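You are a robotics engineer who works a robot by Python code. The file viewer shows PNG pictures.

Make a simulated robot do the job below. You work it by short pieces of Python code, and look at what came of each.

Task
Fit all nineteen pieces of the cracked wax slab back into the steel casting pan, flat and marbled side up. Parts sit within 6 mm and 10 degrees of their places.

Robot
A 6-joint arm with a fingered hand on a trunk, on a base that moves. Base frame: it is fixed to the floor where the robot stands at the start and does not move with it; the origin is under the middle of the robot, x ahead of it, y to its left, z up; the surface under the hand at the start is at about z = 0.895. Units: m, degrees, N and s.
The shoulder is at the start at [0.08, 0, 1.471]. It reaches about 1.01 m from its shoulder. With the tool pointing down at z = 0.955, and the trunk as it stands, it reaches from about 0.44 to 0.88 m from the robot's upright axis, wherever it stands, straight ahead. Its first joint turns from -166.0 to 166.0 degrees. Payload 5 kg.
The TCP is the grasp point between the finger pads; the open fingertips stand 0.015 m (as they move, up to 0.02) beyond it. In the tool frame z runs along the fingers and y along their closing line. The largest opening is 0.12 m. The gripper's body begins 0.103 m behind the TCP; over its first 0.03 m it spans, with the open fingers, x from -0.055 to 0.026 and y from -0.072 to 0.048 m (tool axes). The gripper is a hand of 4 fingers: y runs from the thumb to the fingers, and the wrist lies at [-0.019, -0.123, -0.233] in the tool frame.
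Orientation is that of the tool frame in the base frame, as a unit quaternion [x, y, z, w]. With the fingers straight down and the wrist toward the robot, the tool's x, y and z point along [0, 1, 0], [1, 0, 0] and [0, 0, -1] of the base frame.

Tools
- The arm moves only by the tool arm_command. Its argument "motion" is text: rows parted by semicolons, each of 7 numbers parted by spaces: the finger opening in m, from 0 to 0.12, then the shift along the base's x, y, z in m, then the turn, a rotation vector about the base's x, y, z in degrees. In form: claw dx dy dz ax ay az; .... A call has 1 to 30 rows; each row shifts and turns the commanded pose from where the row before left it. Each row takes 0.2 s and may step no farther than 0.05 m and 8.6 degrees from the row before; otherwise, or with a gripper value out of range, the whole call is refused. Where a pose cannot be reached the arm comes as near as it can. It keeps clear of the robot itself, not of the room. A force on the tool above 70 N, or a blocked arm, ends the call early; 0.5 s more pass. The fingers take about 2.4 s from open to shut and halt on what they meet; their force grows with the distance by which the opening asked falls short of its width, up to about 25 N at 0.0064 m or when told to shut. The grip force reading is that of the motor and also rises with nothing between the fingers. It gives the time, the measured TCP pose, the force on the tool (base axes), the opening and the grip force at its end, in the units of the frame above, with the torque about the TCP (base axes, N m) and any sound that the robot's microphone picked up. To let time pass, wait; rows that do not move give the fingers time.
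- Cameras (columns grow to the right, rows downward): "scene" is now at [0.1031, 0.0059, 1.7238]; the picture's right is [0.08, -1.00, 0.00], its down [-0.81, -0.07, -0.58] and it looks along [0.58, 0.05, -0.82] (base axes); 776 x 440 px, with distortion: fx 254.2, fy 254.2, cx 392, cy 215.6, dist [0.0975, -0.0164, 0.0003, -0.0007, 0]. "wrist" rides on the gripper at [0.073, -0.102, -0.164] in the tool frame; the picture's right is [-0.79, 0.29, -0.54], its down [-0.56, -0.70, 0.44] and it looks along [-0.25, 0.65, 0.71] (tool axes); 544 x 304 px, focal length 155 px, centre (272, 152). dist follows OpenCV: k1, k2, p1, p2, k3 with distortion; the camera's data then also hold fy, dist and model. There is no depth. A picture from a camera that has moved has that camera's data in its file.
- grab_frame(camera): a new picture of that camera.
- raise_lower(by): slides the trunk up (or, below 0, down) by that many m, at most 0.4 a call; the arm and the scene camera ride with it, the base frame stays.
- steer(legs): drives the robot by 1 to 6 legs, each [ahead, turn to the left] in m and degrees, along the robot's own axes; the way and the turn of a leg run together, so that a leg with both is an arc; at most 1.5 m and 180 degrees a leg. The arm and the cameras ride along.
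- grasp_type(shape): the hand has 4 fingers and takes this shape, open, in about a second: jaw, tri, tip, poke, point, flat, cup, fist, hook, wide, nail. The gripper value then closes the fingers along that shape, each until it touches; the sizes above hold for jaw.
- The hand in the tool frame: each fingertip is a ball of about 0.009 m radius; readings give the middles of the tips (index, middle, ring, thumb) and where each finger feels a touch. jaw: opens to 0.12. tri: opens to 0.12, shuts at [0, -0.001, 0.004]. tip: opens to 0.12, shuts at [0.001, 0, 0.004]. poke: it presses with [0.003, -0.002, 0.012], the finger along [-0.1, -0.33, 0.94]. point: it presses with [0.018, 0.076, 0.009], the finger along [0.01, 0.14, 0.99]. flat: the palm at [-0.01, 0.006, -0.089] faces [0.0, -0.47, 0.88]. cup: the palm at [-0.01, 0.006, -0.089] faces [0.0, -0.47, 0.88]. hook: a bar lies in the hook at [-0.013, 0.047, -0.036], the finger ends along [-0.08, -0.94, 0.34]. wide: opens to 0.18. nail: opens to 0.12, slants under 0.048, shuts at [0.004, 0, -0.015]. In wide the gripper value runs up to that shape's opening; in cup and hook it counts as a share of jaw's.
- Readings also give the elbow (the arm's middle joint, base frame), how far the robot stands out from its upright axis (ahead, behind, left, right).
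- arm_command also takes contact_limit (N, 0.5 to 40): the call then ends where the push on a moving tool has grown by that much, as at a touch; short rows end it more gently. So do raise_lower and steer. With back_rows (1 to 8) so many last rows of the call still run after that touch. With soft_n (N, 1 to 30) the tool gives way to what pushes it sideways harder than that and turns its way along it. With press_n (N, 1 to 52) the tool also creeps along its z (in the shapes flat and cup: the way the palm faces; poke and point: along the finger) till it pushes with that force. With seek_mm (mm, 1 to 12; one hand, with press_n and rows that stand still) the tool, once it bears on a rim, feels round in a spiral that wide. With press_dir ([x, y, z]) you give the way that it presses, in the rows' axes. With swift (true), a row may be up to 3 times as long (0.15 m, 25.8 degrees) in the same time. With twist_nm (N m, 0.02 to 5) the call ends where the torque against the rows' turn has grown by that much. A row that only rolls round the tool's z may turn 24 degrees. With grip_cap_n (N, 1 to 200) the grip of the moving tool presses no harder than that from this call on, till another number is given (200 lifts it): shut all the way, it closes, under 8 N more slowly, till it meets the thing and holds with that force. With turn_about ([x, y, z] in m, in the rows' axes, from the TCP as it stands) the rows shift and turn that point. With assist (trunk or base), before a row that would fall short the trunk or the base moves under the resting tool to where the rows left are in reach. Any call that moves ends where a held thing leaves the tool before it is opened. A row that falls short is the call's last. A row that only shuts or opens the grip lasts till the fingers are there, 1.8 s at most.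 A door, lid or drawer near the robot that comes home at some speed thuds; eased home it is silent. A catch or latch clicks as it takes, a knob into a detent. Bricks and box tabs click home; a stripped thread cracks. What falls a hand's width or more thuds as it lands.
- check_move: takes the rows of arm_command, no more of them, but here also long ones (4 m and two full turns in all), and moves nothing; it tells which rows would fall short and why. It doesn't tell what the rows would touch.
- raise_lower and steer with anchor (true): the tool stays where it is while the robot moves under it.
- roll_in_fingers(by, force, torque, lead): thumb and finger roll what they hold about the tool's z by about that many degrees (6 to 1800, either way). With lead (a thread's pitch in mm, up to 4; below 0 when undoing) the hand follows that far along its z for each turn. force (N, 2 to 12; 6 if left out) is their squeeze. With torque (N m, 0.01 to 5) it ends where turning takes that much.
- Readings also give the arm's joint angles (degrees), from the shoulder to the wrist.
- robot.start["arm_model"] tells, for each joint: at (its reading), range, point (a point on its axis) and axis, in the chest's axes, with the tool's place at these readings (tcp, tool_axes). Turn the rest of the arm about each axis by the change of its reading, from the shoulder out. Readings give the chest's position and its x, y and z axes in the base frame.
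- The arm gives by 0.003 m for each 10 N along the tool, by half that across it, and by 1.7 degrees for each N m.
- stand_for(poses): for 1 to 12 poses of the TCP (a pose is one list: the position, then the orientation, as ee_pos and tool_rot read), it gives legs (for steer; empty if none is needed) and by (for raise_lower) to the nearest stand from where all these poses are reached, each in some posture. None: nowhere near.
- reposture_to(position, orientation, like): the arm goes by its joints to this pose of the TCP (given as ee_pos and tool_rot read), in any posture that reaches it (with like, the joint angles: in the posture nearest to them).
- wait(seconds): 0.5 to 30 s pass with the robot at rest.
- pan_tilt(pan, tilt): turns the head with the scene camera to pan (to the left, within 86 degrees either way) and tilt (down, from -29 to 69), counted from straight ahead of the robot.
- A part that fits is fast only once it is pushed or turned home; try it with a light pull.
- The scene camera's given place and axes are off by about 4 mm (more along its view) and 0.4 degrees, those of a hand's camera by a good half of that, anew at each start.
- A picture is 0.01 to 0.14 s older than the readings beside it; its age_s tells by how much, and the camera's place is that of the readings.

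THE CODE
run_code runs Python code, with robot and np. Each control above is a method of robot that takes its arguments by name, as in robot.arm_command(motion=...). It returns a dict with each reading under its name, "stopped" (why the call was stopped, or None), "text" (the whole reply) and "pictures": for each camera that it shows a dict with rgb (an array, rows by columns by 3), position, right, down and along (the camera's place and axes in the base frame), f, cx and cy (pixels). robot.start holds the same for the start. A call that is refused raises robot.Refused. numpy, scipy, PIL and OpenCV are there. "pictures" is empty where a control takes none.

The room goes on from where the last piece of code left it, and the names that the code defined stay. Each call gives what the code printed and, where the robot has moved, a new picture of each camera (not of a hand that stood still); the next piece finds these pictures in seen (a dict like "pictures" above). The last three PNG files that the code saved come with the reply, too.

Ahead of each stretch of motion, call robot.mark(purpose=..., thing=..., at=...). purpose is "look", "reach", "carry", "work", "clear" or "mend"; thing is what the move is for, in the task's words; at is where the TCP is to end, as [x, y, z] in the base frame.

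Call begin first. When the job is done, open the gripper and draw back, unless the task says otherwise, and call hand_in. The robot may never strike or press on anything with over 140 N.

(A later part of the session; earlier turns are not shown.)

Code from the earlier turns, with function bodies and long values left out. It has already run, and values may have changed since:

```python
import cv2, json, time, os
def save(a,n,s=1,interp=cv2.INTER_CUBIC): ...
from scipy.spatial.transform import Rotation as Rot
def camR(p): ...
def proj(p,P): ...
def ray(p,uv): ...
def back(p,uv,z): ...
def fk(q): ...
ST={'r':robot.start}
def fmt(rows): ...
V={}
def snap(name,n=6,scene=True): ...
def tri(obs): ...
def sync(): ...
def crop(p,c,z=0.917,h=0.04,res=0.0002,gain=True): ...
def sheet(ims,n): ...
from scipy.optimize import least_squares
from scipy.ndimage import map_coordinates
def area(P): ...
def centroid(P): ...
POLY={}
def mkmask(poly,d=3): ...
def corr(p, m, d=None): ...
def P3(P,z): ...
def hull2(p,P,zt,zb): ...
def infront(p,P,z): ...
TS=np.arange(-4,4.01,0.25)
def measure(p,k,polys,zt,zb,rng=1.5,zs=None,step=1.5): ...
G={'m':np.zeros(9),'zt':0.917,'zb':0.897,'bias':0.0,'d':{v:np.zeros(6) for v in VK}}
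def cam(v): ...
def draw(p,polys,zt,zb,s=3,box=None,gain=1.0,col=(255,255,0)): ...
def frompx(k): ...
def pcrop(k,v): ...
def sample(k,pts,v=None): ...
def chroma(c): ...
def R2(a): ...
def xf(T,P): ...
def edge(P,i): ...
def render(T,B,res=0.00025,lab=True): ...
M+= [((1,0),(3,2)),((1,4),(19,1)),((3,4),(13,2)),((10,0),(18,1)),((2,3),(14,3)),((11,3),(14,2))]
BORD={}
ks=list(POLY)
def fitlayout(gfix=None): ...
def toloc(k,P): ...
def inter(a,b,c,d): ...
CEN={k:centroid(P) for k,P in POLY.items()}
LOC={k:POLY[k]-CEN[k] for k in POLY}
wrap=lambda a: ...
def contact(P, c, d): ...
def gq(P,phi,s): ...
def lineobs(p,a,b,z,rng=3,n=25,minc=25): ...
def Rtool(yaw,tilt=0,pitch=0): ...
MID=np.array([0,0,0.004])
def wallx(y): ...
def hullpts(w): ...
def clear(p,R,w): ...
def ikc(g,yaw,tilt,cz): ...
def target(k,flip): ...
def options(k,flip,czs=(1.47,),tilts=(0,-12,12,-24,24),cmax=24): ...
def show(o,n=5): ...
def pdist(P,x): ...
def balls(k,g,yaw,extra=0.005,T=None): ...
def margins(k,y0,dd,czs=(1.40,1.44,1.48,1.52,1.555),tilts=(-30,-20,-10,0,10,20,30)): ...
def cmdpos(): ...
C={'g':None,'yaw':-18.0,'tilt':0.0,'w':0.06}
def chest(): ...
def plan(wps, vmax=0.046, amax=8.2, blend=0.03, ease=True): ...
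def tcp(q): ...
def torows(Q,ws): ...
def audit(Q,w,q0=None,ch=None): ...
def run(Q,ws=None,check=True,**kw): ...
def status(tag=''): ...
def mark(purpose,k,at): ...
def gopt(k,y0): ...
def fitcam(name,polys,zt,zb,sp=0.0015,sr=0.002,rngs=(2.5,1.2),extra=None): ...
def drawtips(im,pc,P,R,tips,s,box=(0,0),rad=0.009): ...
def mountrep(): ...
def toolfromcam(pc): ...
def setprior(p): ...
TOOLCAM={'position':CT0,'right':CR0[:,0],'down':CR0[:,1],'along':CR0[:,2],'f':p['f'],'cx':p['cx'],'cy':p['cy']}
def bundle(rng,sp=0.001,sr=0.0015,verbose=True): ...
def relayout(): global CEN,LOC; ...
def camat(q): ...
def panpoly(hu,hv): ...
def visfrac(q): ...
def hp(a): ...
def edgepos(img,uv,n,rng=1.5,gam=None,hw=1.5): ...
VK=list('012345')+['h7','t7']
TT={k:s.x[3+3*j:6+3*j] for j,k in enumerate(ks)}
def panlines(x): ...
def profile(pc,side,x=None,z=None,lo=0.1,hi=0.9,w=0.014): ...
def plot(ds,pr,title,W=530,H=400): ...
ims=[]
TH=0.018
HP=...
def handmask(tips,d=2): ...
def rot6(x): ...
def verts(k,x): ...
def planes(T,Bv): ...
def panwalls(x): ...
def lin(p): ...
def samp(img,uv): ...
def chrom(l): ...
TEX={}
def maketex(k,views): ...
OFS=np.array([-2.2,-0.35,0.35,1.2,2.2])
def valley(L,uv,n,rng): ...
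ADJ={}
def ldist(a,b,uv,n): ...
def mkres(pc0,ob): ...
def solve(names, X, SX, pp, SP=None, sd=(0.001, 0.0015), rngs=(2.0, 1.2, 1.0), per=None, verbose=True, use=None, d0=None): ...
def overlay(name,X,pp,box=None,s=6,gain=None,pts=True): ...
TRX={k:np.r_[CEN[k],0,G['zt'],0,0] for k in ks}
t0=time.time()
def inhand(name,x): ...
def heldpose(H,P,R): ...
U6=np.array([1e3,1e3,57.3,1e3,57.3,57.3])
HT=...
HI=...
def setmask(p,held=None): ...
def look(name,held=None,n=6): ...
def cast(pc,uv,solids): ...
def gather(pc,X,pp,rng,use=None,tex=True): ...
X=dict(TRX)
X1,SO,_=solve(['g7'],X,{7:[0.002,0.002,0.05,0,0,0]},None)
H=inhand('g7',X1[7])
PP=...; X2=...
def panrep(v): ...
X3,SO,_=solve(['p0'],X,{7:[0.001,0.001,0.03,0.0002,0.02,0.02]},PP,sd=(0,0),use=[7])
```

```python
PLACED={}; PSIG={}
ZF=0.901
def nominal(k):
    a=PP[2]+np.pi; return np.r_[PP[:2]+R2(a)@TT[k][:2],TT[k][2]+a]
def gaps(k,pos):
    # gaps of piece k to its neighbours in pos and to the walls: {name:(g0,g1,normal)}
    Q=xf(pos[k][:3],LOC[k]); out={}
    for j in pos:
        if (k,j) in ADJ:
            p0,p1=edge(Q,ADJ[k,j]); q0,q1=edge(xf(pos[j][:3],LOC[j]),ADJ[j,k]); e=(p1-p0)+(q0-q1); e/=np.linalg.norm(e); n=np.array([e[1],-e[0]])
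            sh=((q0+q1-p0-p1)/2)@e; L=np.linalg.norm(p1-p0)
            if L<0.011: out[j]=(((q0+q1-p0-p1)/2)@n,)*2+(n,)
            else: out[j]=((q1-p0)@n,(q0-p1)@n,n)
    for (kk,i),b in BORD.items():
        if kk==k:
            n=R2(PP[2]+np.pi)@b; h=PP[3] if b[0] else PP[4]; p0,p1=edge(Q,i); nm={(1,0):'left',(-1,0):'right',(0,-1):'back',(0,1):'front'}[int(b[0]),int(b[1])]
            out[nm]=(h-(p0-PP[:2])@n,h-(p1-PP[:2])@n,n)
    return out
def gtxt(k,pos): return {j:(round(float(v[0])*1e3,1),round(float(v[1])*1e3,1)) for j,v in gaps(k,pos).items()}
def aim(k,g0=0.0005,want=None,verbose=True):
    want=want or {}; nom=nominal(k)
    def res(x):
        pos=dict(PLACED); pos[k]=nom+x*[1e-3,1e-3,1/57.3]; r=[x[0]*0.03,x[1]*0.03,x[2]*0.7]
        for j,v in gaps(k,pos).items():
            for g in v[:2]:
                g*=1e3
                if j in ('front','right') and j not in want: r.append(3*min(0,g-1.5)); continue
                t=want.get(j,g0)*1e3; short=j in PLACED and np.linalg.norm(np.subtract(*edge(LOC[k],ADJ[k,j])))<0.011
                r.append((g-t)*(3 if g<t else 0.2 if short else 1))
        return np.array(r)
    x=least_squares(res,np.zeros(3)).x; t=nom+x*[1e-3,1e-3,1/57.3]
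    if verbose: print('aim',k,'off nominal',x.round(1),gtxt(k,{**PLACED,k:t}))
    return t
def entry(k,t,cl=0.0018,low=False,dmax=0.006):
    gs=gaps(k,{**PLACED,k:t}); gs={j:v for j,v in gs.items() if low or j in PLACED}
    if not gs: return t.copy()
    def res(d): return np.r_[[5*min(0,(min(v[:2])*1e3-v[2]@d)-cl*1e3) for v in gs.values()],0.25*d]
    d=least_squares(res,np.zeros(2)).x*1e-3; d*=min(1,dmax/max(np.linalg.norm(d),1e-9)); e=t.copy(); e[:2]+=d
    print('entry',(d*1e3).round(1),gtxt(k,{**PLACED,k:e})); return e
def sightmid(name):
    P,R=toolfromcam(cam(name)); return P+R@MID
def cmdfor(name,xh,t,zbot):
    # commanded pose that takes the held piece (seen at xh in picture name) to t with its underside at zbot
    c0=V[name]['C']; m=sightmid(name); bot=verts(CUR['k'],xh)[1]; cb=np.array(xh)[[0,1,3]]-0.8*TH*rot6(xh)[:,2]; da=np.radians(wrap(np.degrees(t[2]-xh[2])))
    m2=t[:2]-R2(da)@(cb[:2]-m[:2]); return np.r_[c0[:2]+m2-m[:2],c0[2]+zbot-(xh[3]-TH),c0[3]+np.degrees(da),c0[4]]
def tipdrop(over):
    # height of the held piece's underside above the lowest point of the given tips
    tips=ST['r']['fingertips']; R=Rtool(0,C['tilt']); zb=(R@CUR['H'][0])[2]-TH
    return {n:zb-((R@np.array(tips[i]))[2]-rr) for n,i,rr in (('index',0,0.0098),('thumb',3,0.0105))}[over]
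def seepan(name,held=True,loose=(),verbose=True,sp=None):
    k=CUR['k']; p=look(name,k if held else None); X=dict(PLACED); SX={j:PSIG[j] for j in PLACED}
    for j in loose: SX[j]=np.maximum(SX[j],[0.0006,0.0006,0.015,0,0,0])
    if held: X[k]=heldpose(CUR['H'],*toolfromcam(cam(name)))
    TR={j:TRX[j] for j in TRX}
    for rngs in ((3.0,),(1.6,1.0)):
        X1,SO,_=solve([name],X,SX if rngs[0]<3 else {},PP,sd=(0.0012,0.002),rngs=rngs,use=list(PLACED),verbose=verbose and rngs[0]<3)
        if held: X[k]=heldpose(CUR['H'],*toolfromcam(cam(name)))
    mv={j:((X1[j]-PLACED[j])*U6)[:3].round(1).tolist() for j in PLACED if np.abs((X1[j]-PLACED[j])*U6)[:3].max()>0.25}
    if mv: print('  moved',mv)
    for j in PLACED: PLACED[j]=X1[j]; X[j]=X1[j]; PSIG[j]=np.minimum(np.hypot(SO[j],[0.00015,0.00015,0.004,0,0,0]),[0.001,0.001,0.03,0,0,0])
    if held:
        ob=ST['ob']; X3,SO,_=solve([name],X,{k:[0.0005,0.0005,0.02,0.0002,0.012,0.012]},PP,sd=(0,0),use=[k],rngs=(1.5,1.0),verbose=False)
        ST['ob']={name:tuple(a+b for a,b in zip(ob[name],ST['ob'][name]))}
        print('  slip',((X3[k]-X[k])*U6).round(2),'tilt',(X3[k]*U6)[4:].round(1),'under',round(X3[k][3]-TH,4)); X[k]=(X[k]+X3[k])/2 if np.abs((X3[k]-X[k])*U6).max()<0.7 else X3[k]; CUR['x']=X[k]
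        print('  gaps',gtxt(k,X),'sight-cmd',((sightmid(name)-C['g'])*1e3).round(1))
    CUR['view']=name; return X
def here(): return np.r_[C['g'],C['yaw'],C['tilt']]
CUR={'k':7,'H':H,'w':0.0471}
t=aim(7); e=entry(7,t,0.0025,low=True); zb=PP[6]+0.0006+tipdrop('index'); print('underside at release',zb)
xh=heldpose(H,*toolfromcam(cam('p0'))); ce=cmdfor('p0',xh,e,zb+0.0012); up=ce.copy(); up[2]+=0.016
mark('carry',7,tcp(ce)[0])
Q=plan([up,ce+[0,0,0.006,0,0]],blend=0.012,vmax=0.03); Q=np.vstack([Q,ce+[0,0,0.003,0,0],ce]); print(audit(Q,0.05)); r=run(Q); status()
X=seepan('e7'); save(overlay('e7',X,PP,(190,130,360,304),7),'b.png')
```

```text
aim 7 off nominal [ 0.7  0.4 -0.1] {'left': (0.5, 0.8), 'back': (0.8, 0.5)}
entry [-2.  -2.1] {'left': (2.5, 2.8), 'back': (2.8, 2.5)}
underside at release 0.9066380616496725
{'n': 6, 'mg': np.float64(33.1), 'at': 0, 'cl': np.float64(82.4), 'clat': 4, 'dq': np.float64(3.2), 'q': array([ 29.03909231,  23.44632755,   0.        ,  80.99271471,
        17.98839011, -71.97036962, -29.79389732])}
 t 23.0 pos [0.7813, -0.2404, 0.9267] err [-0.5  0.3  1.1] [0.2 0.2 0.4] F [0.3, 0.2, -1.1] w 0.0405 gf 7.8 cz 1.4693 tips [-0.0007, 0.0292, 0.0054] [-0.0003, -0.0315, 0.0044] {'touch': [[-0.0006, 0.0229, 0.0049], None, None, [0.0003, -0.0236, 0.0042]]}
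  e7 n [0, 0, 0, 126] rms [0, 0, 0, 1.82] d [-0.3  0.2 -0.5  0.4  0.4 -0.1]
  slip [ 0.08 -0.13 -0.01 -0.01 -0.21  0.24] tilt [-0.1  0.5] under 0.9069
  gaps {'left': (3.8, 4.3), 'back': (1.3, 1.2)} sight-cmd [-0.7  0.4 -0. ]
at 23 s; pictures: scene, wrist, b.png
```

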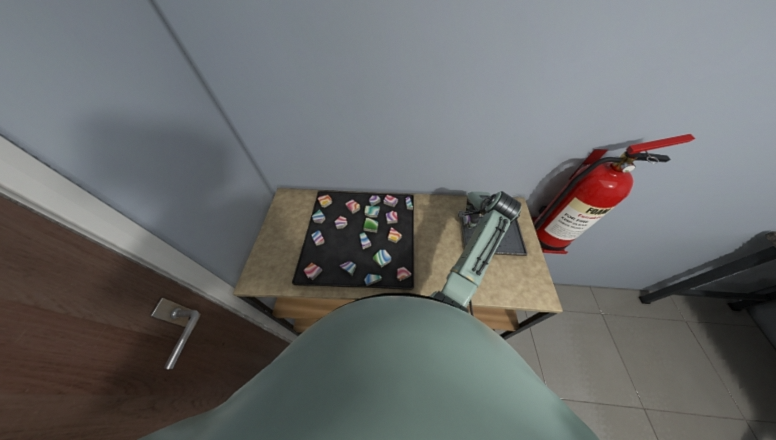

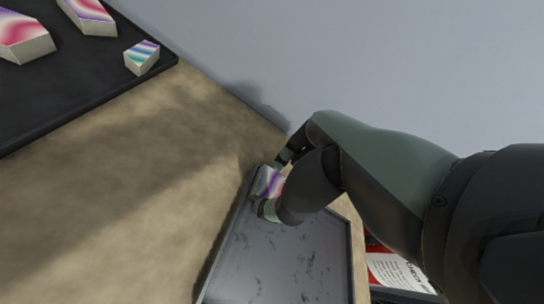

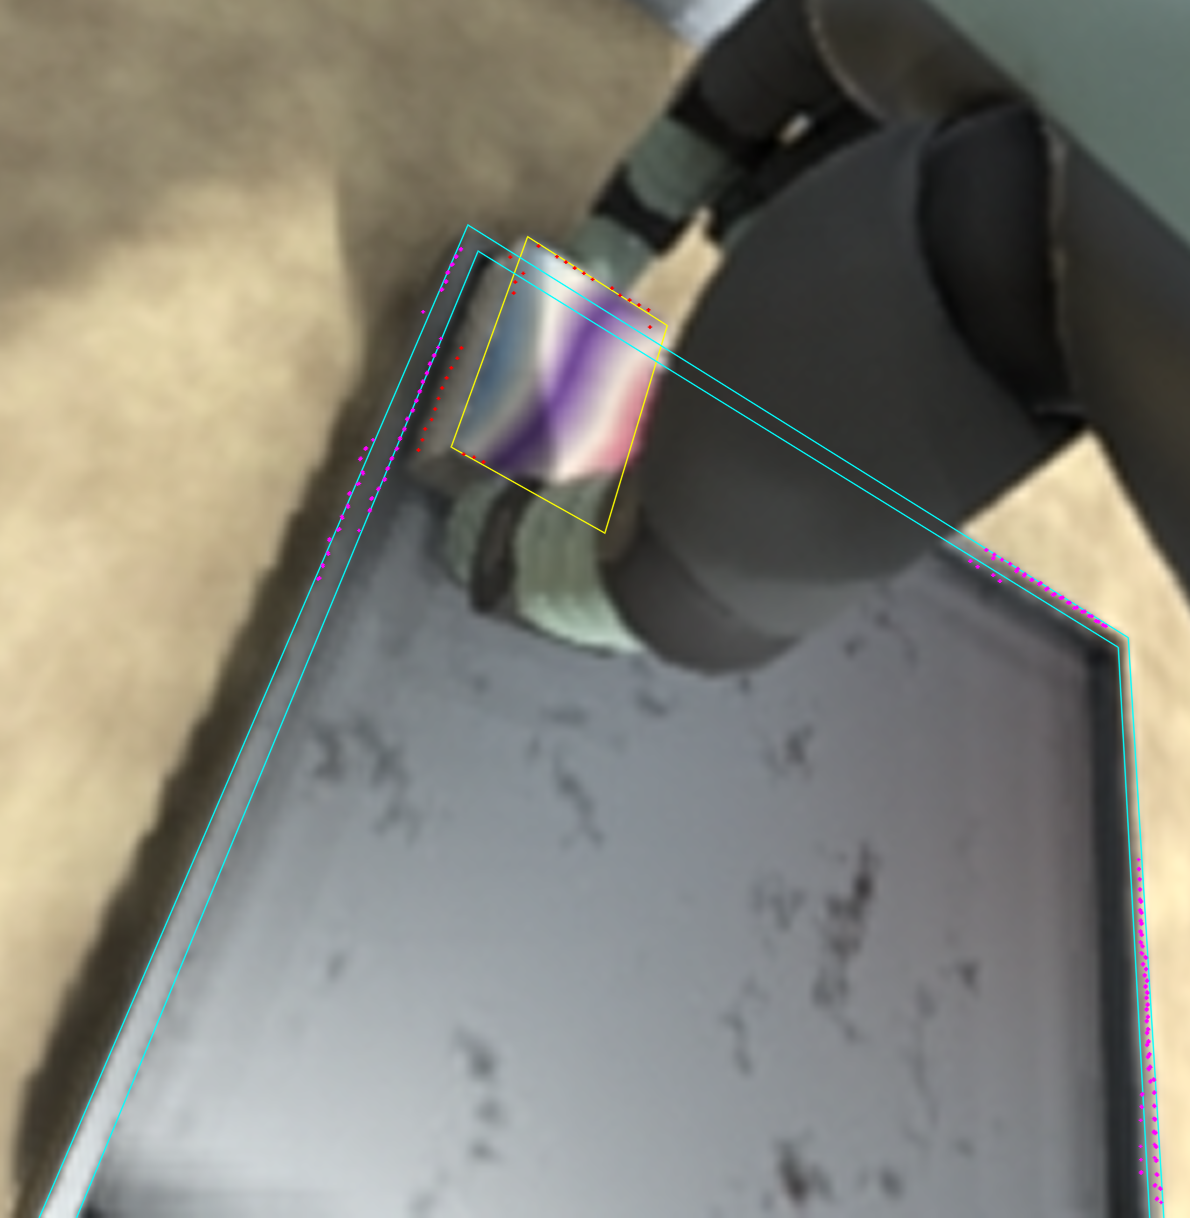

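```python
FB=(0.645,0.820,-0.435,-0.21); FR=0.0005
fxs=np.arange(FB[1],FB[0],-FR); fys=np.arange(FB[3],FB[2],-FR); FX,FY=np.meshgrid(fxs,fys,indexing='ij')
def floorview(pc,X,pp):
    Y=np.stack([FX,FY,np.full_like(FX,pp[7])],-1); uv=proj(pc,Y); loc=(Y[...,:2]-pp[:2])@R2(pp[2]); ok=(np.abs(loc[...,0])<pp[3]-0.004)&(np.abs(loc[...,1])<pp[4]-0.004)&((Y-pc['position'])@camR(pc)[2]>0.04)
    sol={k:planes(*verts(k,x)) for k,x in X.items() if k not in TRX}; sol.update(panwalls(pp)); v=cast(pc,uv[::3,::3],sol)==0
    v=cv2.resize(v.astype(np.uint8),None,fx=3,fy=3,interpolation=cv2.INTER_NEAREST)[:FX.shape[0],:FX.shape[1]]; ok&=cv2.erode(v,np.ones((13,13),np.uint8))>0
    g=np.log(cv2.remap(pc['rgb'].mean(2).astype(np.float32),uv[...,0].astype(np.float32),uv[...,1].astype(np.float32),cv2.INTER_CUBIC).clip(5,None)); m=ok.astype(np.float32)
    nb=lambda s:cv2.GaussianBlur(g*m,(0,0),s)/(cv2.GaussianBlur(m,(0,0),s)+1e-6)
    gx=np.gradient(uv,axis=0); gy=np.gradient(uv,axis=1); res=np.sqrt(np.abs(gx[...,0]*gy[...,1]-gx[...,1]*gy[...,0]))*2
    return (nb(1.6)-nb(6))*m,ok,res
def makefloor(views):
    acc=0;W=0
    for v,X in views:
        h,ok,res=floorview(cam(v),X,PP); w=cv2.GaussianBlur(cv2.erode(ok.astype(np.float32),np.ones((7,7))),(0,0),2)*ok*res**3; acc=acc+h*w; W=W+w
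    FL['img']=(acc/(W+1e-6)).astype(np.float32); FL['ok']=W>0.02
    e=cv2.cornerMinEigenVal(FL['img'],15,3)*cv2.erode(FL['ok'].astype(np.uint8),np.ones((17,17),np.uint8)); pts=[]
    top=e.max()
    while len(pts)<30:
        i,j=np.unravel_index(e.argmax(),e.shape)
        if e[i,j]<top*0.02: break
        pts.append((i,j)); e[max(0,i-20):i+21,max(0,j-20):j+21]=0
    FL['pts']=pts
FL={}
def floorobs(pc,X,pp,rng):
    if not FL: return []
    h,ok,res=floorview(pc,X,pp); h=h.astype(np.float32); out=[]; r=12; s=int(np.ceil(rng*3))+1
    for i,j in FL['pts']:
        if min(i,j)<r+s or i+r+s>=h.shape[0] or j+r+s>=h.shape[1] or ok[i-r:i+r+1,j-r:j+r+1].mean()<0.97: continue
        c=cv2.matchTemplate(h[i-r-s:i+r+s+1,j-r-s:j+r+s+1],FL['img'][i-r:i+r+1,j-r:j+r+1],cv2.TM_CCOEFF_NORMED); a,b=np.unravel_index(c.argmax(),c.shape)
        if c[a,b]<0.72 or min(a,b)==0 or max(a,b)==2*s: continue
        gr=np.array([c[a+1,b]-c[a-1,b],c[a,b+1]-c[a,b-1]])/2; hxy=(c[a+1,b+1]+c[a-1,b-1]-c[a+1,b-1]-c[a-1,b+1])/4; Hs=np.array([[c[a+1,b]+c[a-1,b]-2*c[a,b],hxy],[hxy,c[a,b+1]+c[a,b-1]-2*c[a,b]]])
        if np.linalg.eigvalsh(Hs).max()>-0.008: continue
        d=np.array([a-s,b-s])-np.linalg.solve(Hs,gr); X0=np.array([fxs[i],fys[j],pp[7]])
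        out.append((X0,proj(pc,X0-np.r_[d*FR,0]),1/np.sqrt(0.1**2+(0.9*(1-c[a,b]))**2)*0.2*1.5))
    return out
_g0=gather
import re
def gather(pc,X,pp,rng,use=None,tex=True):
    E_,CR,TX,_=_g0(pc,X,None if pp is None else pp,rng,use,tex); PE=[]; FO=[]
    if pp is not None:
        sol={k:planes(*verts(k,x)) for k,x in X.items()}; sol.update(panwalls(pp)); L=pc['lin']; PLn=panlines(pp); FO=floorobs(pc,X,pp,rng)
        for i in range(4):
            for kind,sg in (('it',-1),('ot',1)):
                a,b=edge(PLn[kind],i); e=(b-a)/np.linalg.norm(b-a); no=np.array([e[1],-e[0],0])*sg; Y=a+np.linspace(0.04,0.96,70)[:,None]*(b-a); Y=Y[(Y-pc['position'])@camR(pc)[2]>0.04]
                if not len(Y): continue
                uv=proj(pc,Y); t=proj(pc,Y+e*1e-3)-uv; tl=np.linalg.norm(t,axis=1); nn=np.stack([t[:,1],-t[:,0]],1)/tl[:,None]; sc=((proj(pc,Y+no*1e-3)-uv)*nn).sum(1); nn*=np.sign(sc)[:,None]; sc=np.abs(sc)
                ID=cast(pc,uv[:,None]+OFS[None,:,None]*nn[:,None],sol); tmp=[]
                for u,n_,ids,s_,t_ in zip(uv,nn,ID,sc,tl):
                    if (ids<0).any() or ids[1]!=(100+i)*100 or ((ids>0)&(ids<10000)).any() or s_<0.4: continue
                    w=min(1,np.sqrt(t_*1000*np.linalg.norm(b-a)/70/1.8))*min(1,s_/0.7); pr=samp(L,u[None]+TS[:,None]*n_); rim=pr[(TS>-2.3)&(TS<-0.4)]; outs=pr[(TS>0.4)&(TS<2.6)]; pk=pr[(TS>-2.3)&(TS<1)][:,2].max()
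                    if kind=='ot' and ids[3]==0 and outs[:,0].min()>0.75*np.median(rim[:,0]):
                        pr=pr[:,0]-0.84*pr[:,2]; g=pr[4:]-pr[:-4]; j=np.argmax(np.where(np.abs(TS[2:-2])<=rng,g,-9)); t0=TS[2+j]; lo,hi=np.interp([t0-1.5,t0+1.5],TS,pr)
                        if hi-lo<0.02 or abs(lo)>0.4*hi: continue
                        s=pr-(lo+hi)/2; w*=0.3
                    else:
                        pr=pr[:,2]; g=pr[:-4]-pr[4:]; j=np.argmax(np.where(np.abs(TS[2:-2])<=rng,g,-9)); t0=TS[2+j]; hi,lo=np.interp([t0-1.3,t0+1.3],TS,pr)
                        if hi<1.3*lo: continue
                        s=(lo+hi)/2-pr; w*=0.45
                    q=np.where((s[:-1]<0)&(s[1:]>=0))[0]
                    if not len(q): continue
                    tt=TS[q]-0.25*s[q]/(s[q+1]-s[q]); t0=tt[np.argmin(np.abs(tt-t0))]; tmp.append((kind,i,u+t0*n_,n_,w,pk))
                pk=np.array([x[5] for x in tmp])
                for j,x in enumerate(tmp):
                    nb=pk[max(0,j-3):j+4]; rough=np.abs(np.diff(np.log(nb))).mean() if len(nb)>2 else 1
                    PE.append(x[:4]+(x[4]*(1 if rough<0.1 else 0.25),x[5]))
    return E_,CR,TX,PE,FO
_m0=mkres
def mkres(pc0,ob):
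    f0=_m0(pc0,ob[:4]); FO=ob[4]
    if FO: Y=np.array([x[0] for x in FO]); U=np.array([x[1] for x in FO]); w=np.array([x[2] for x in FO])
    return lambda pc,X,pp:f0(pc,X,pp)+[((proj(pc,Y)-U)*w[:,None]/0.2).ravel() if FO else np.zeros(0)]
_o0=overlay
def overlay(name,X,pp,box=None,s=6,gain=None,pts=True):
    keep=ST['ob']; ob=keep.get(name)
    if box is None: box=(120,110,350,304)
    if ob: ST['ob']={name:ob[:4]}
    im=_o0(name,X,pp,box,s,gain,pts).copy(); ST['ob']=keep
    if ob and pts:
        for x in ob[4]: cv2.circle(im,tuple(int(a) for a in (x[1]-np.array(box[:2])+0.5)*s),9,(0,255,0),1,cv2.LINE_AA)
    return im
Xp={7:heldpose(H,*toolfromcam(cam('p0')))}
X2,SO,PP=solve(['p0','4'],{**TRX,**Xp},{},PP,SP=[0.003,0.003,0.02,0.003,0.003,0.001,0.002,0,0],per={'p0':list(TRX)+[7],'4':list(TRX)},use=list(TRX)); print('pan',PP[:2].round(4),np.degrees(PP[2]),(PP[3:5]*2000).round(2),PP[5:].round(4))
makefloor([('p0',Xp)]); print(len(FL['pts']))
X=seepan('e7'); panrep_=lambda v:None
X2=X; Xe={7:X[7]}; solve(['e7'],Xe,{},PP,use=[]); panrep('e7')
print([((x[1]-proj(cam('e7'),x[0])).round(1).tolist()) for x in ST['ob']['e7'][4]])
save(overlay('e7',X,PP,(190,130,360,304),7),'b.png'); save(np.repeat(128+FL['img'][...,None]*900,3,2),'a.png',2)
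```

```text
p0 n [263, 0, 3, 415, 0] rms [0.91, 0, 0.45, 0.44, 0] d [-1.9  0.8  0.2  0.6 -0.2  0.9]
  4 n [678, 0, 5, 114, 0] rms [0.44, 0, 0.05, 0.11, 0] d [ 0.7  1.1  0.7  0.7 -0.2  0.5]
pan [ 0.7327 -0.3213] -87.99056941437858 [200.92 150.78] [0.0042 0.9096 0.901  0.895 ]
30
  e7 n [0, 0, 0, 202, 12] rms [0, 0, 0, 1.05, 0.94] d [-0.8  0.6  0.2 -0.2  0.4 -0.6]
  slip [ 0.07 -0.13  0.01 -0.01 -0.2   0.24] tilt [-0.2  0.5] under 0.9076
  gaps {'left': (3.6, 4.1), 'back': (1.3, 1.2)} sight-cmd [-1.1  0.7  0.8]
  e7 n [0, 0, 0, 202, 12] rms [0, 0, 0, 1.03, 0.93] d [-0.8  0.6  0.3 -0.1  0.3 -0.5]
e7 {('it', 1): (29, -1.16), ('it', 2): (17, -1.65), ('it', 3): (47, -0.39), ('ot', 1): (25, -0.12), ('ot', 2): (17, 0.15), ('ot', 3): (67, -0.2)}
[[0.0, -0.0], [0.1, -0.1], [-0.1, 0.1], [-0.0, -0.1], [-0.0, -0.1], [-0.0, 0.1], [-0.1, -0.1], [-0.0, 0.0], [-0.1, 0.0], [0.1, 0.1], [0.1, 0.0], [-0.1, 0.1]]
at 23 s; pictures: b.png, a.png
```

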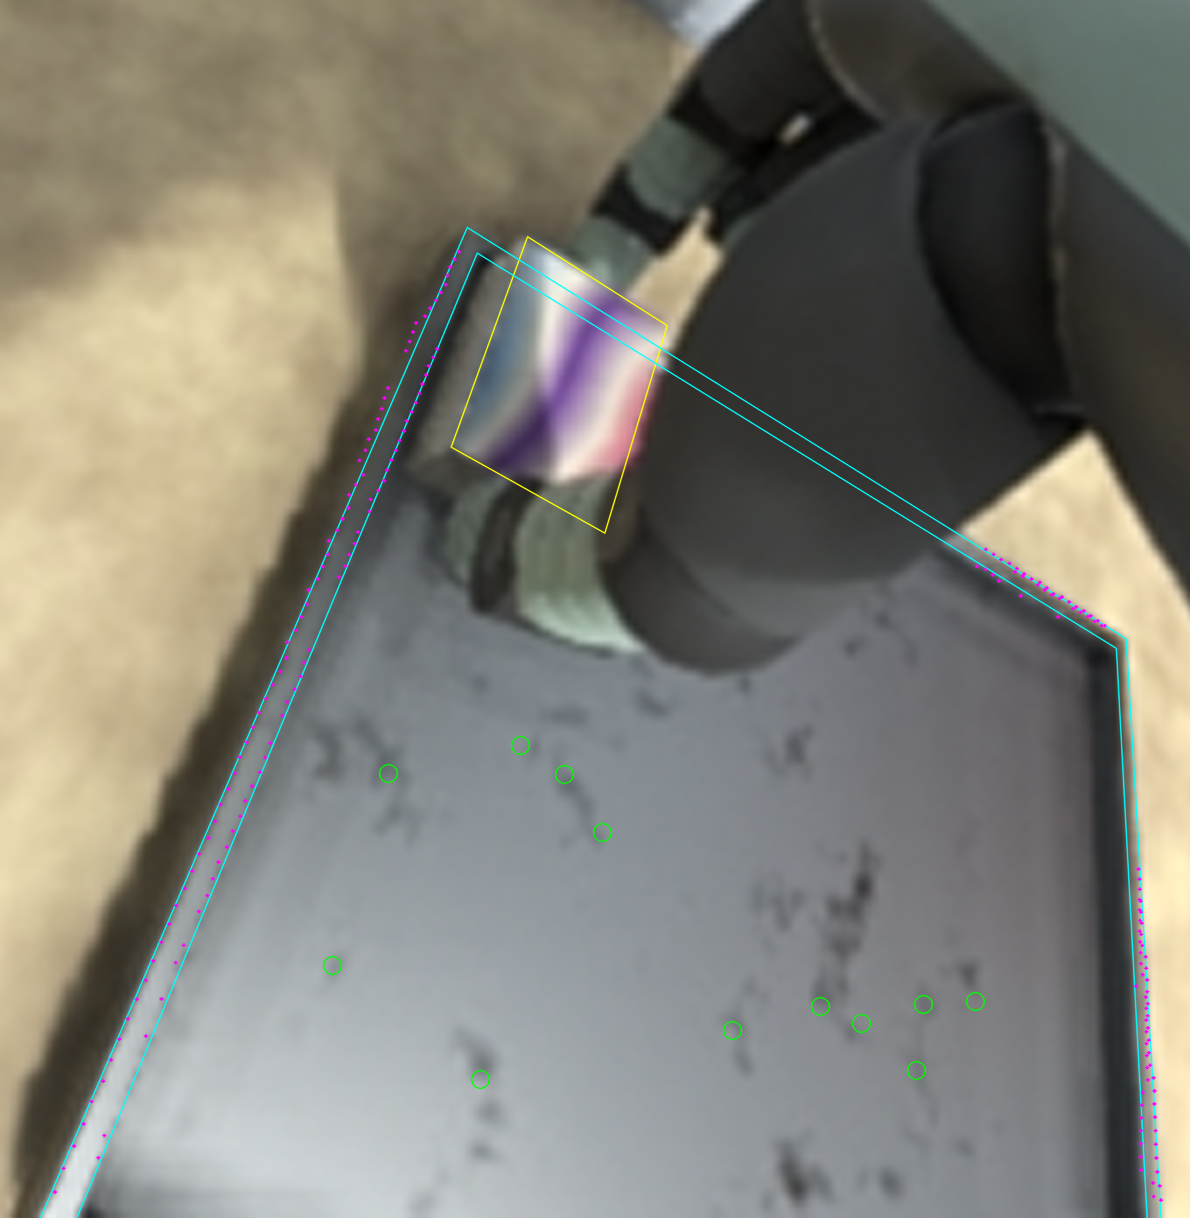

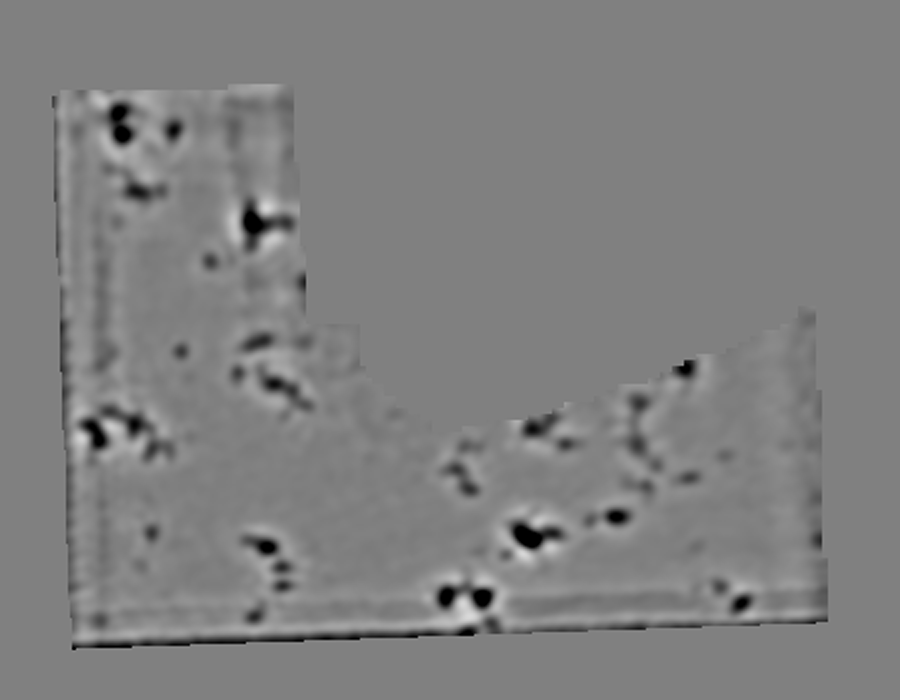

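```python
_g1=gather
def gather(pc,X,pp,rng,use=None,tex=True):
    E_,CR,TX,PE,FO=_g1(pc,X,pp,rng,use,tex); out=[]
    if PE:
        PLn=panlines(pp); L=pc['lin']
        for x in PE:
            kind,i,u,n_=x[:4]; Y=back(pc,u,pp[6]); a,b=edge(PLn[kind],i); e=(b-a)/np.linalg.norm(b-a); no=np.array([e[1],-e[0],0]); sc=abs((proj(pc,Y+no*1e-3)-u)@n_)
            if kind=='it':
                hi,lo=samp(L,np.array([u-1.2*n_,u+1.2*n_]))[:,2]
                if sc<0.55 or hi<1.55*lo: continue
            out.append(x)
    return E_,CR,TX,out,FO
def slide(t,zb,n=3,**kw):
    c=cmdfor(CUR['view'],CUR['x'],t,zb); h=here(); print('slide',((c-h)*[1e3,1e3,1e3,1,1]).round(1))
    s=np.array([0,0.45,0.85,1.0]) if n==3 else np.linspace(0,1,n+1)
    return run(h+(c-h)*s[:,None],**kw)
X=seepan('e7'); t=aim(7); mark('carry',7,tcp(cmdfor('e7',CUR['x'],t,zb))[0])
r=slide(t,CUR['x'][3]-TH-0.0005); status()
X=seepan('s7'); save(overlay('s7',X,PP,(190,130,360,304),7),'b.png')
```

```text
e7 n [0, 0, 0, 121, 12] rms [0, 0, 0, 0.82, 0.87] d [-0.9  0.8  0.4 -0.5  0.2 -0.3]
  slip [ 0.07 -0.12 -0.04 -0.02 -0.18  0.27] tilt [-0.2  0.5] under 0.9078
  gaps {'left': (3.4, 3.9), 'back': (1.4, 1.2)} sight-cmd [-1.2  0.8  1. ]
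aim 7 off nominal [ 0.5  0.5 -0.1] {'left': (0.5, 0.8), 'back': (0.8, 0.5)}
slide [ 0.7  3.  -0.5 -0.3  0. ]
 t 23.9 pos [0.7828, -0.2384, 0.9247] err [ 0.3 -0.8 -0.4] [-0.1  0.1  0.1] F [-0.5, -0.6, 0.7] w 0.0405 gf 7.8 cz 1.4693 tips [-0.0007, 0.0292, 0.0054] [-0.0003, -0.0315, 0.0044] {'touch': [[-0.0002, 0.0231, 0.0046], None, None, [-0.0002, -0.025, 0.0032]]}
  s7 n [0, 0, 0, 115, 12] rms [0, 0, 0, 0.77, 1.08] d [-1.8  1.2 -0.2  0.3  1.2  0.4]
  slip [ 0.02 -0.12 -0.08 -0.01 -0.05  0.26] tilt [-0.1  0.5] under 0.9058
  gaps {'left': (0.4, 0.5), 'back': (1.4, 1.0)} sight-cmd [-1.8  1.  -0.6]
at 24 s; pictures: scene, wrist, b.png
```

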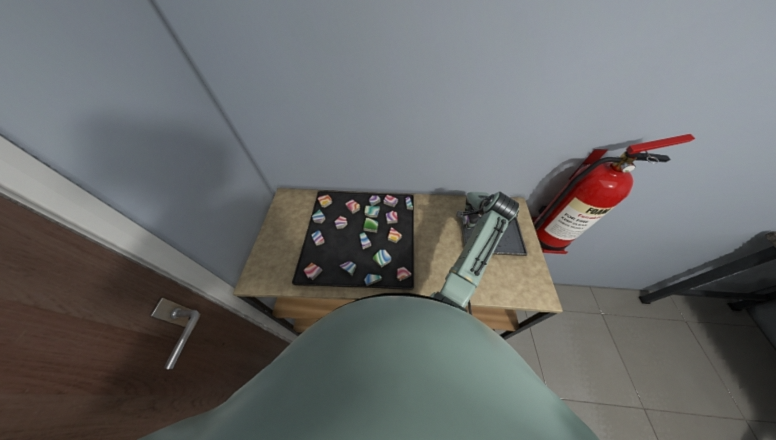

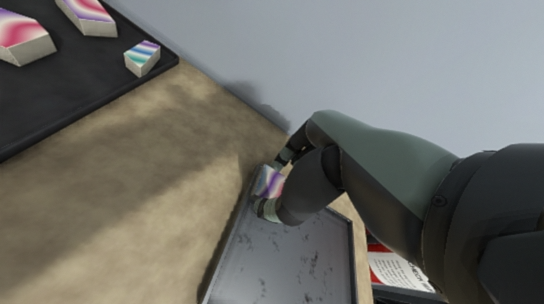

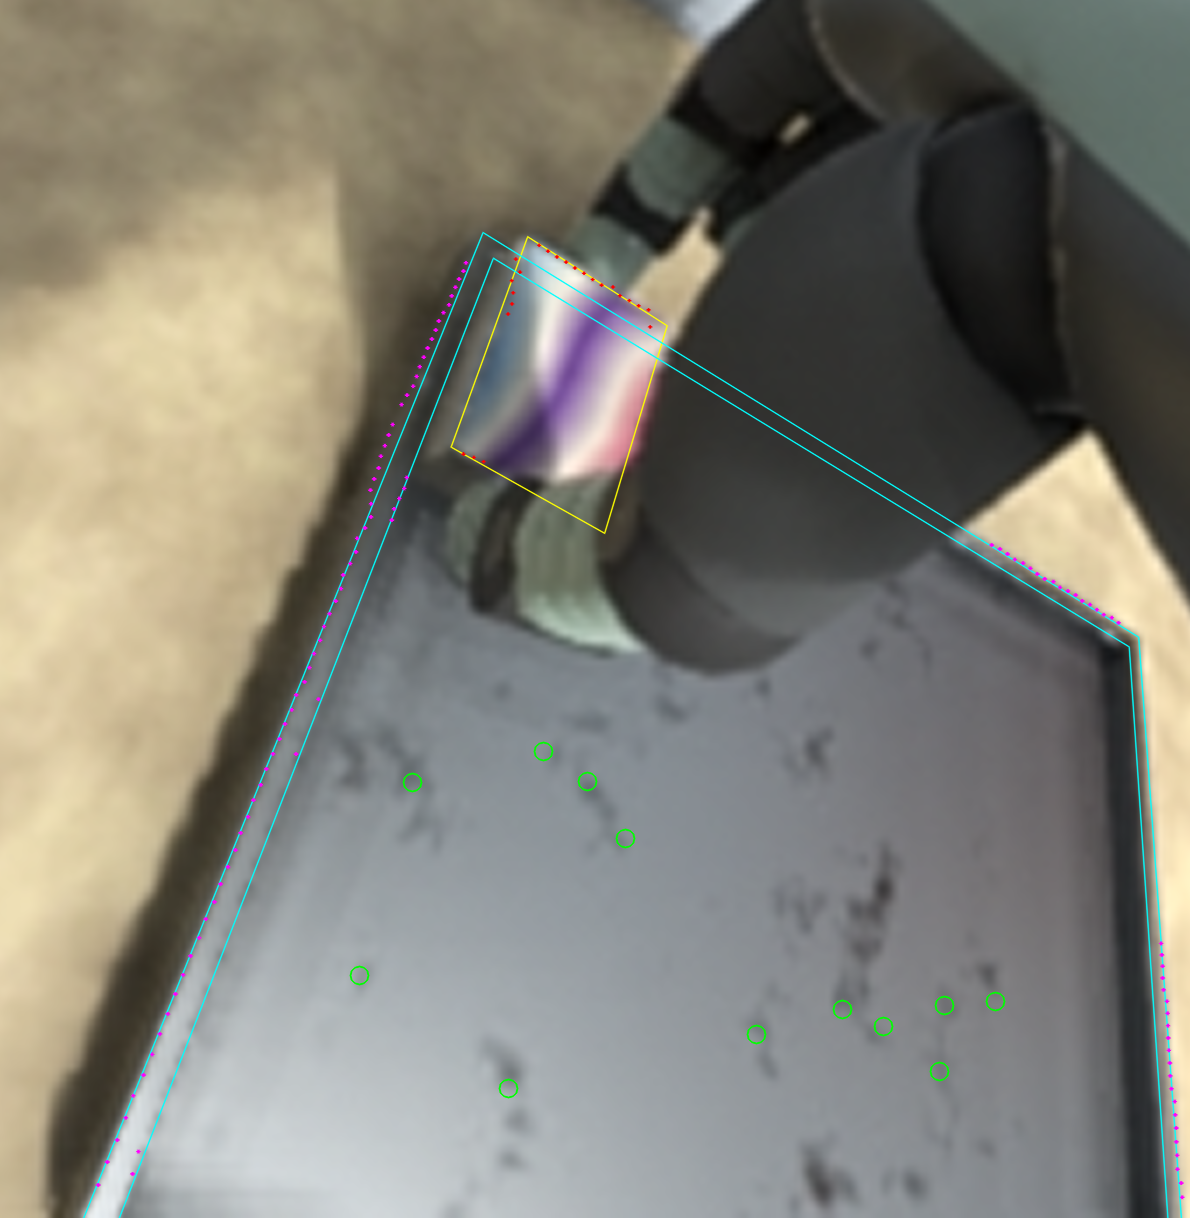

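```python
MAPS={'floor':dict(B=(0.645,0.820,-0.435,-0.21),res=0.0005,zi=7,s=(1.6,6),r=12,n=40,thr=0.02,nc=0.72,w=1.5),
      'table':dict(B=(0.56,0.915,-0.475,-0.045),res=0.001,zi=8,s=(1.3,5),r=13,n=70,thr=0.002,nc=0.78,w=1.0)}
for m in MAPS.values():
    m['xs']=np.arange(m['B'][1],m['B'][0],-m['res']); m['ys']=np.arange(m['B'][3],m['B'][2],-m['res']); m['X'],m['Y']=np.meshgrid(m['xs'],m['ys'],indexing='ij')
def mapview(m,pc,X,pp):
    Y=np.stack([m['X'],m['Y'],np.full_like(m['X'],pp[m['zi']])],-1); uv=proj(pc,Y); loc=np.abs((Y[...,:2]-pp[:2])@R2(pp[2]))-pp[3:5]
    ok=(loc.max(-1)<-0.004) if m['zi']==7 else (loc.max(-1)>0.016)&(Y[...,0]<wallx(Y[...,1])-0.008)&(Y[...,1]>-0.462)
    ok&=(Y-pc['position'])@camR(pc)[2]>0.04
    sol={k:planes(*verts(k,x)) for k,x in X.items() if k not in TRX}; sol.update(panwalls(pp)); v=cast(pc,uv[::3,::3],sol)==0
    v=cv2.resize(v.astype(np.uint8),None,fx=3,fy=3,interpolation=cv2.INTER_NEAREST)[:ok.shape[0],:ok.shape[1]]; ok&=cv2.erode(v,np.ones((13,13),np.uint8))>0
    g=np.log(cv2.remap(pc['rgb'].mean(2).astype(np.float32),uv[...,0].astype(np.float32),uv[...,1].astype(np.float32),cv2.INTER_CUBIC).clip(5,None)); mm=ok.astype(np.float32)
    nb=lambda s:cv2.GaussianBlur(g*mm,(0,0),s)/(cv2.GaussianBlur(mm,(0,0),s)+1e-6)
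    gx=np.gradient(uv,axis=0); gy=np.gradient(uv,axis=1); res=np.sqrt(np.abs(gx[...,0]*gy[...,1]-gx[...,1]*gy[...,0]))*0.001/m['res']
    return ((nb(m['s'][0])-nb(m['s'][1]))*mm).astype(np.float32),ok,res
def makemaps(views):
    for nm,m in MAPS.items():
        hs=[];ws=[]
        for v,X in views:
            h,ok,res=mapview(m,cam(v),X,PP); w=cv2.GaussianBlur(cv2.erode(ok.astype(np.float32),np.ones((7,7))),(0,0),2)*ok*np.minimum(res,1.2)**3
            if nm=='table': w=w/(1+(np.sqrt(cv2.GaussianBlur(h*h,(0,0),4))/0.03)**4)
            hs.append(h); ws.append(w)
        W=sum(ws); m['img']=(sum(h*w for h,w in zip(hs,ws))/(W+1e-6)).astype(np.float32); m['ok']=W>0.02; r=m['r']
        e=cv2.cornerMinEigenVal(m['img'],15 if nm=='floor' else 23,3)*cv2.erode(m['ok'].astype(np.uint8),np.ones((2*r-3,2*r-3),np.uint8)); pts=[]; top=e.max()
        if nm=='table': e=e*(np.sqrt(cv2.blur(m['img']**2,(27,27)))<0.026)
        while len(pts)<m['n']:
            i,j=np.unravel_index(e.argmax(),e.shape)
            if e[i,j]<top*m['thr']: break
            pts.append((i,j)); e[max(0,i-20):i+21,max(0,j-20):j+21]=0
        m['pts']=pts
def floorobs(pc,X,pp,rng):
    out=[]
    for nm,m in MAPS.items():
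        if 'img' not in m: continue
        h,ok,res=mapview(m,pc,X,pp); r=m['r']; s=int(np.ceil(rng*0.0015/m['res']))+1
        for i,j in m['pts']:
            if min(i,j)<r+s or i+r+s>=h.shape[0] or j+r+s>=h.shape[1] or ok[i-r:i+r+1,j-r:j+r+1].mean()<0.97: continue
            c=cv2.matchTemplate(h[i-r-s:i+r+s+1,j-r-s:j+r+s+1],m['img'][i-r:i+r+1,j-r:j+r+1],cv2.TM_CCOEFF_NORMED); a,b=np.unravel_index(c.argmax(),c.shape)
            if c[a,b]<m['nc'] or min(a,b)==0 or max(a,b)==2*s: continue
            gr=np.array([c[a+1,b]-c[a-1,b],c[a,b+1]-c[a,b-1]])/2; hxy=(c[a+1,b+1]+c[a-1,b-1]-c[a+1,b-1]-c[a-1,b+1])/4; Hs=np.array([[c[a+1,b]+c[a-1,b]-2*c[a,b],hxy],[hxy,c[a,b+1]+c[a,b-1]-2*c[a,b]]])
            if np.linalg.eigvalsh(Hs).max()>-0.008: continue
            d=np.array([a-s,b-s])-np.linalg.solve(Hs,gr); X0=np.array([m['xs'][i],m['ys'][j],pp[m['zi']]])
            out.append((X0,proj(pc,X0-np.r_[d*m['res'],0]),m['w']*0.2/np.sqrt(0.1**2+(0.9*(1-c[a,b]))**2)/max(1,res[i,j])))
    return out
# height of the shelf top from two views
m=MAPS['table']
for z in np.arange(0.892,0.8991,0.001):
    pp=PP.copy(); pp[8]=z; out=[]
    a,oa,_=mapview(m,cam('p0'),Xp,pp)
    for v in ('4','5'):
        b,ob_,_=mapview(m,cam(v),{},pp); ok=oa&ob_&(np.abs(a)<0.04)&(np.abs(b)<0.04); out.append(round(np.corrcoef(a[ok],b[ok])[0,1],2))
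    print('%.3f'%z,out,end=' | ')
makemaps([('p0',Xp)]); print({k:len(m['pts']) for k,m in MAPS.items()})
for v in ('e7','s7'):
    Xh={**TRX,7:heldpose(H,*toolfromcam(cam(v)))}; solve([v],Xh,{},PP,use=list(TRX)); xh=heldpose(H,*toolfromcam(cam(v))); print(gtxt(7,{7:xh}),round(xh[3]-TH,4),((sightmid(v)-V[v]['C'][:3])*1e3).round(1))
    print([((x[1]-proj(cam(v),x[0])).round(1).tolist()) for x in ST['ob'][v][4] if x[0][2]<0.9])
save(overlay('s7',Xh,PP,(0,0,400,304),4),'b.png'); save(np.repeat(128+m['img'][...,None]*1500,3,2),'a.png',2)
```

```text
0.892 [np.float64(0.57), np.float64(0.64)] | 0.893 [np.float64(0.71), np.float64(0.71)] | 0.894 [np.float64(0.78), np.float64(0.72)] | 0.895 [np.float64(0.75), np.float64(0.68)] | 0.896 [np.float64(0.64), np.float64(0.58)] | 0.897 [np.float64(0.48), np.float64(0.46)] | 0.898 [np.float64(0.32), np.float64(0.34)] | 0.899 [np.float64(0.19), np.float64(0.24)] | {'floor': 32, 'table': 70}
  e7 n [250, 0, 3, 121, 39] rms [0.93, 0, 0.32, 0.78, 1.83] d [-1.2  0.6 -0.1 -0.9 -0.9  1. ]
{'left': (3.4, 4.0), 'back': (1.4, 1.4)} 0.9075 [-1.3  0.7  0.6]
[[0.1, -0.2], [-0.6, -0.5], [-0.3, -0.2], [-0.0, -0.4], [0.0, -0.3], [0.0, -0.1], [-0.1, -0.5], [-0.1, -0.2], [-0.0, 0.1], [-0.0, -0.1], [-1.0, -0.9], [-0.3, -0.3], [-0.4, -0.5], [-0.2, -0.2], [-0.3, -0.0], [-0.2, -1.0], [-0.1, -0.0], [-0.4, -0.3], [-0.1, -0.2], [1.0, 0.3], [-0.3, -0.2], [-0.1, -0.1], [0.3, -0.1], [-0.0, -0.1], [0.1, -0.1], [-0.1, 0.2]]
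  s7 n [251, 0, 3, 116, 42] rms [0.92, 0, 0.31, 0.9, 1.91] d [-2.2  1.  -0.4  0.9  0.3  1.6]
{'left': (0.4, 0.6), 'back': (1.5, 1.1)} 0.9057 [-1.9  0.9 -0.7]
[[0.0, -0.2], [-1.0, -0.8], [-0.2, -0.2], [-0.2, -0.3], [-0.1, -0.3], [-0.1, -0.1], [-0.5, -0.6], [-0.1, -0.2], [0.0, 0.1], [-1.2, -1.0], [-0.3, -0.3], [-0.2, -0.3], [0.1, 0.2], [-0.4, -0.4], [-0.3, -0.0], [0.3, 0.2], [-0.3, -1.0], [-0.0, -0.0], [0.4, -0.2], [-0.3, -0.3], [0.0, -0.3], [0.3, 0.4], [1.1, 0.3], [-0.3, -0.2], [-0.1, 0.0], [0.2, -0.1], [0.1, -0.1], [-0.0, -0.2], [-0.2, 0.3]]
at 24 s; pictures: b.png, a.png
```

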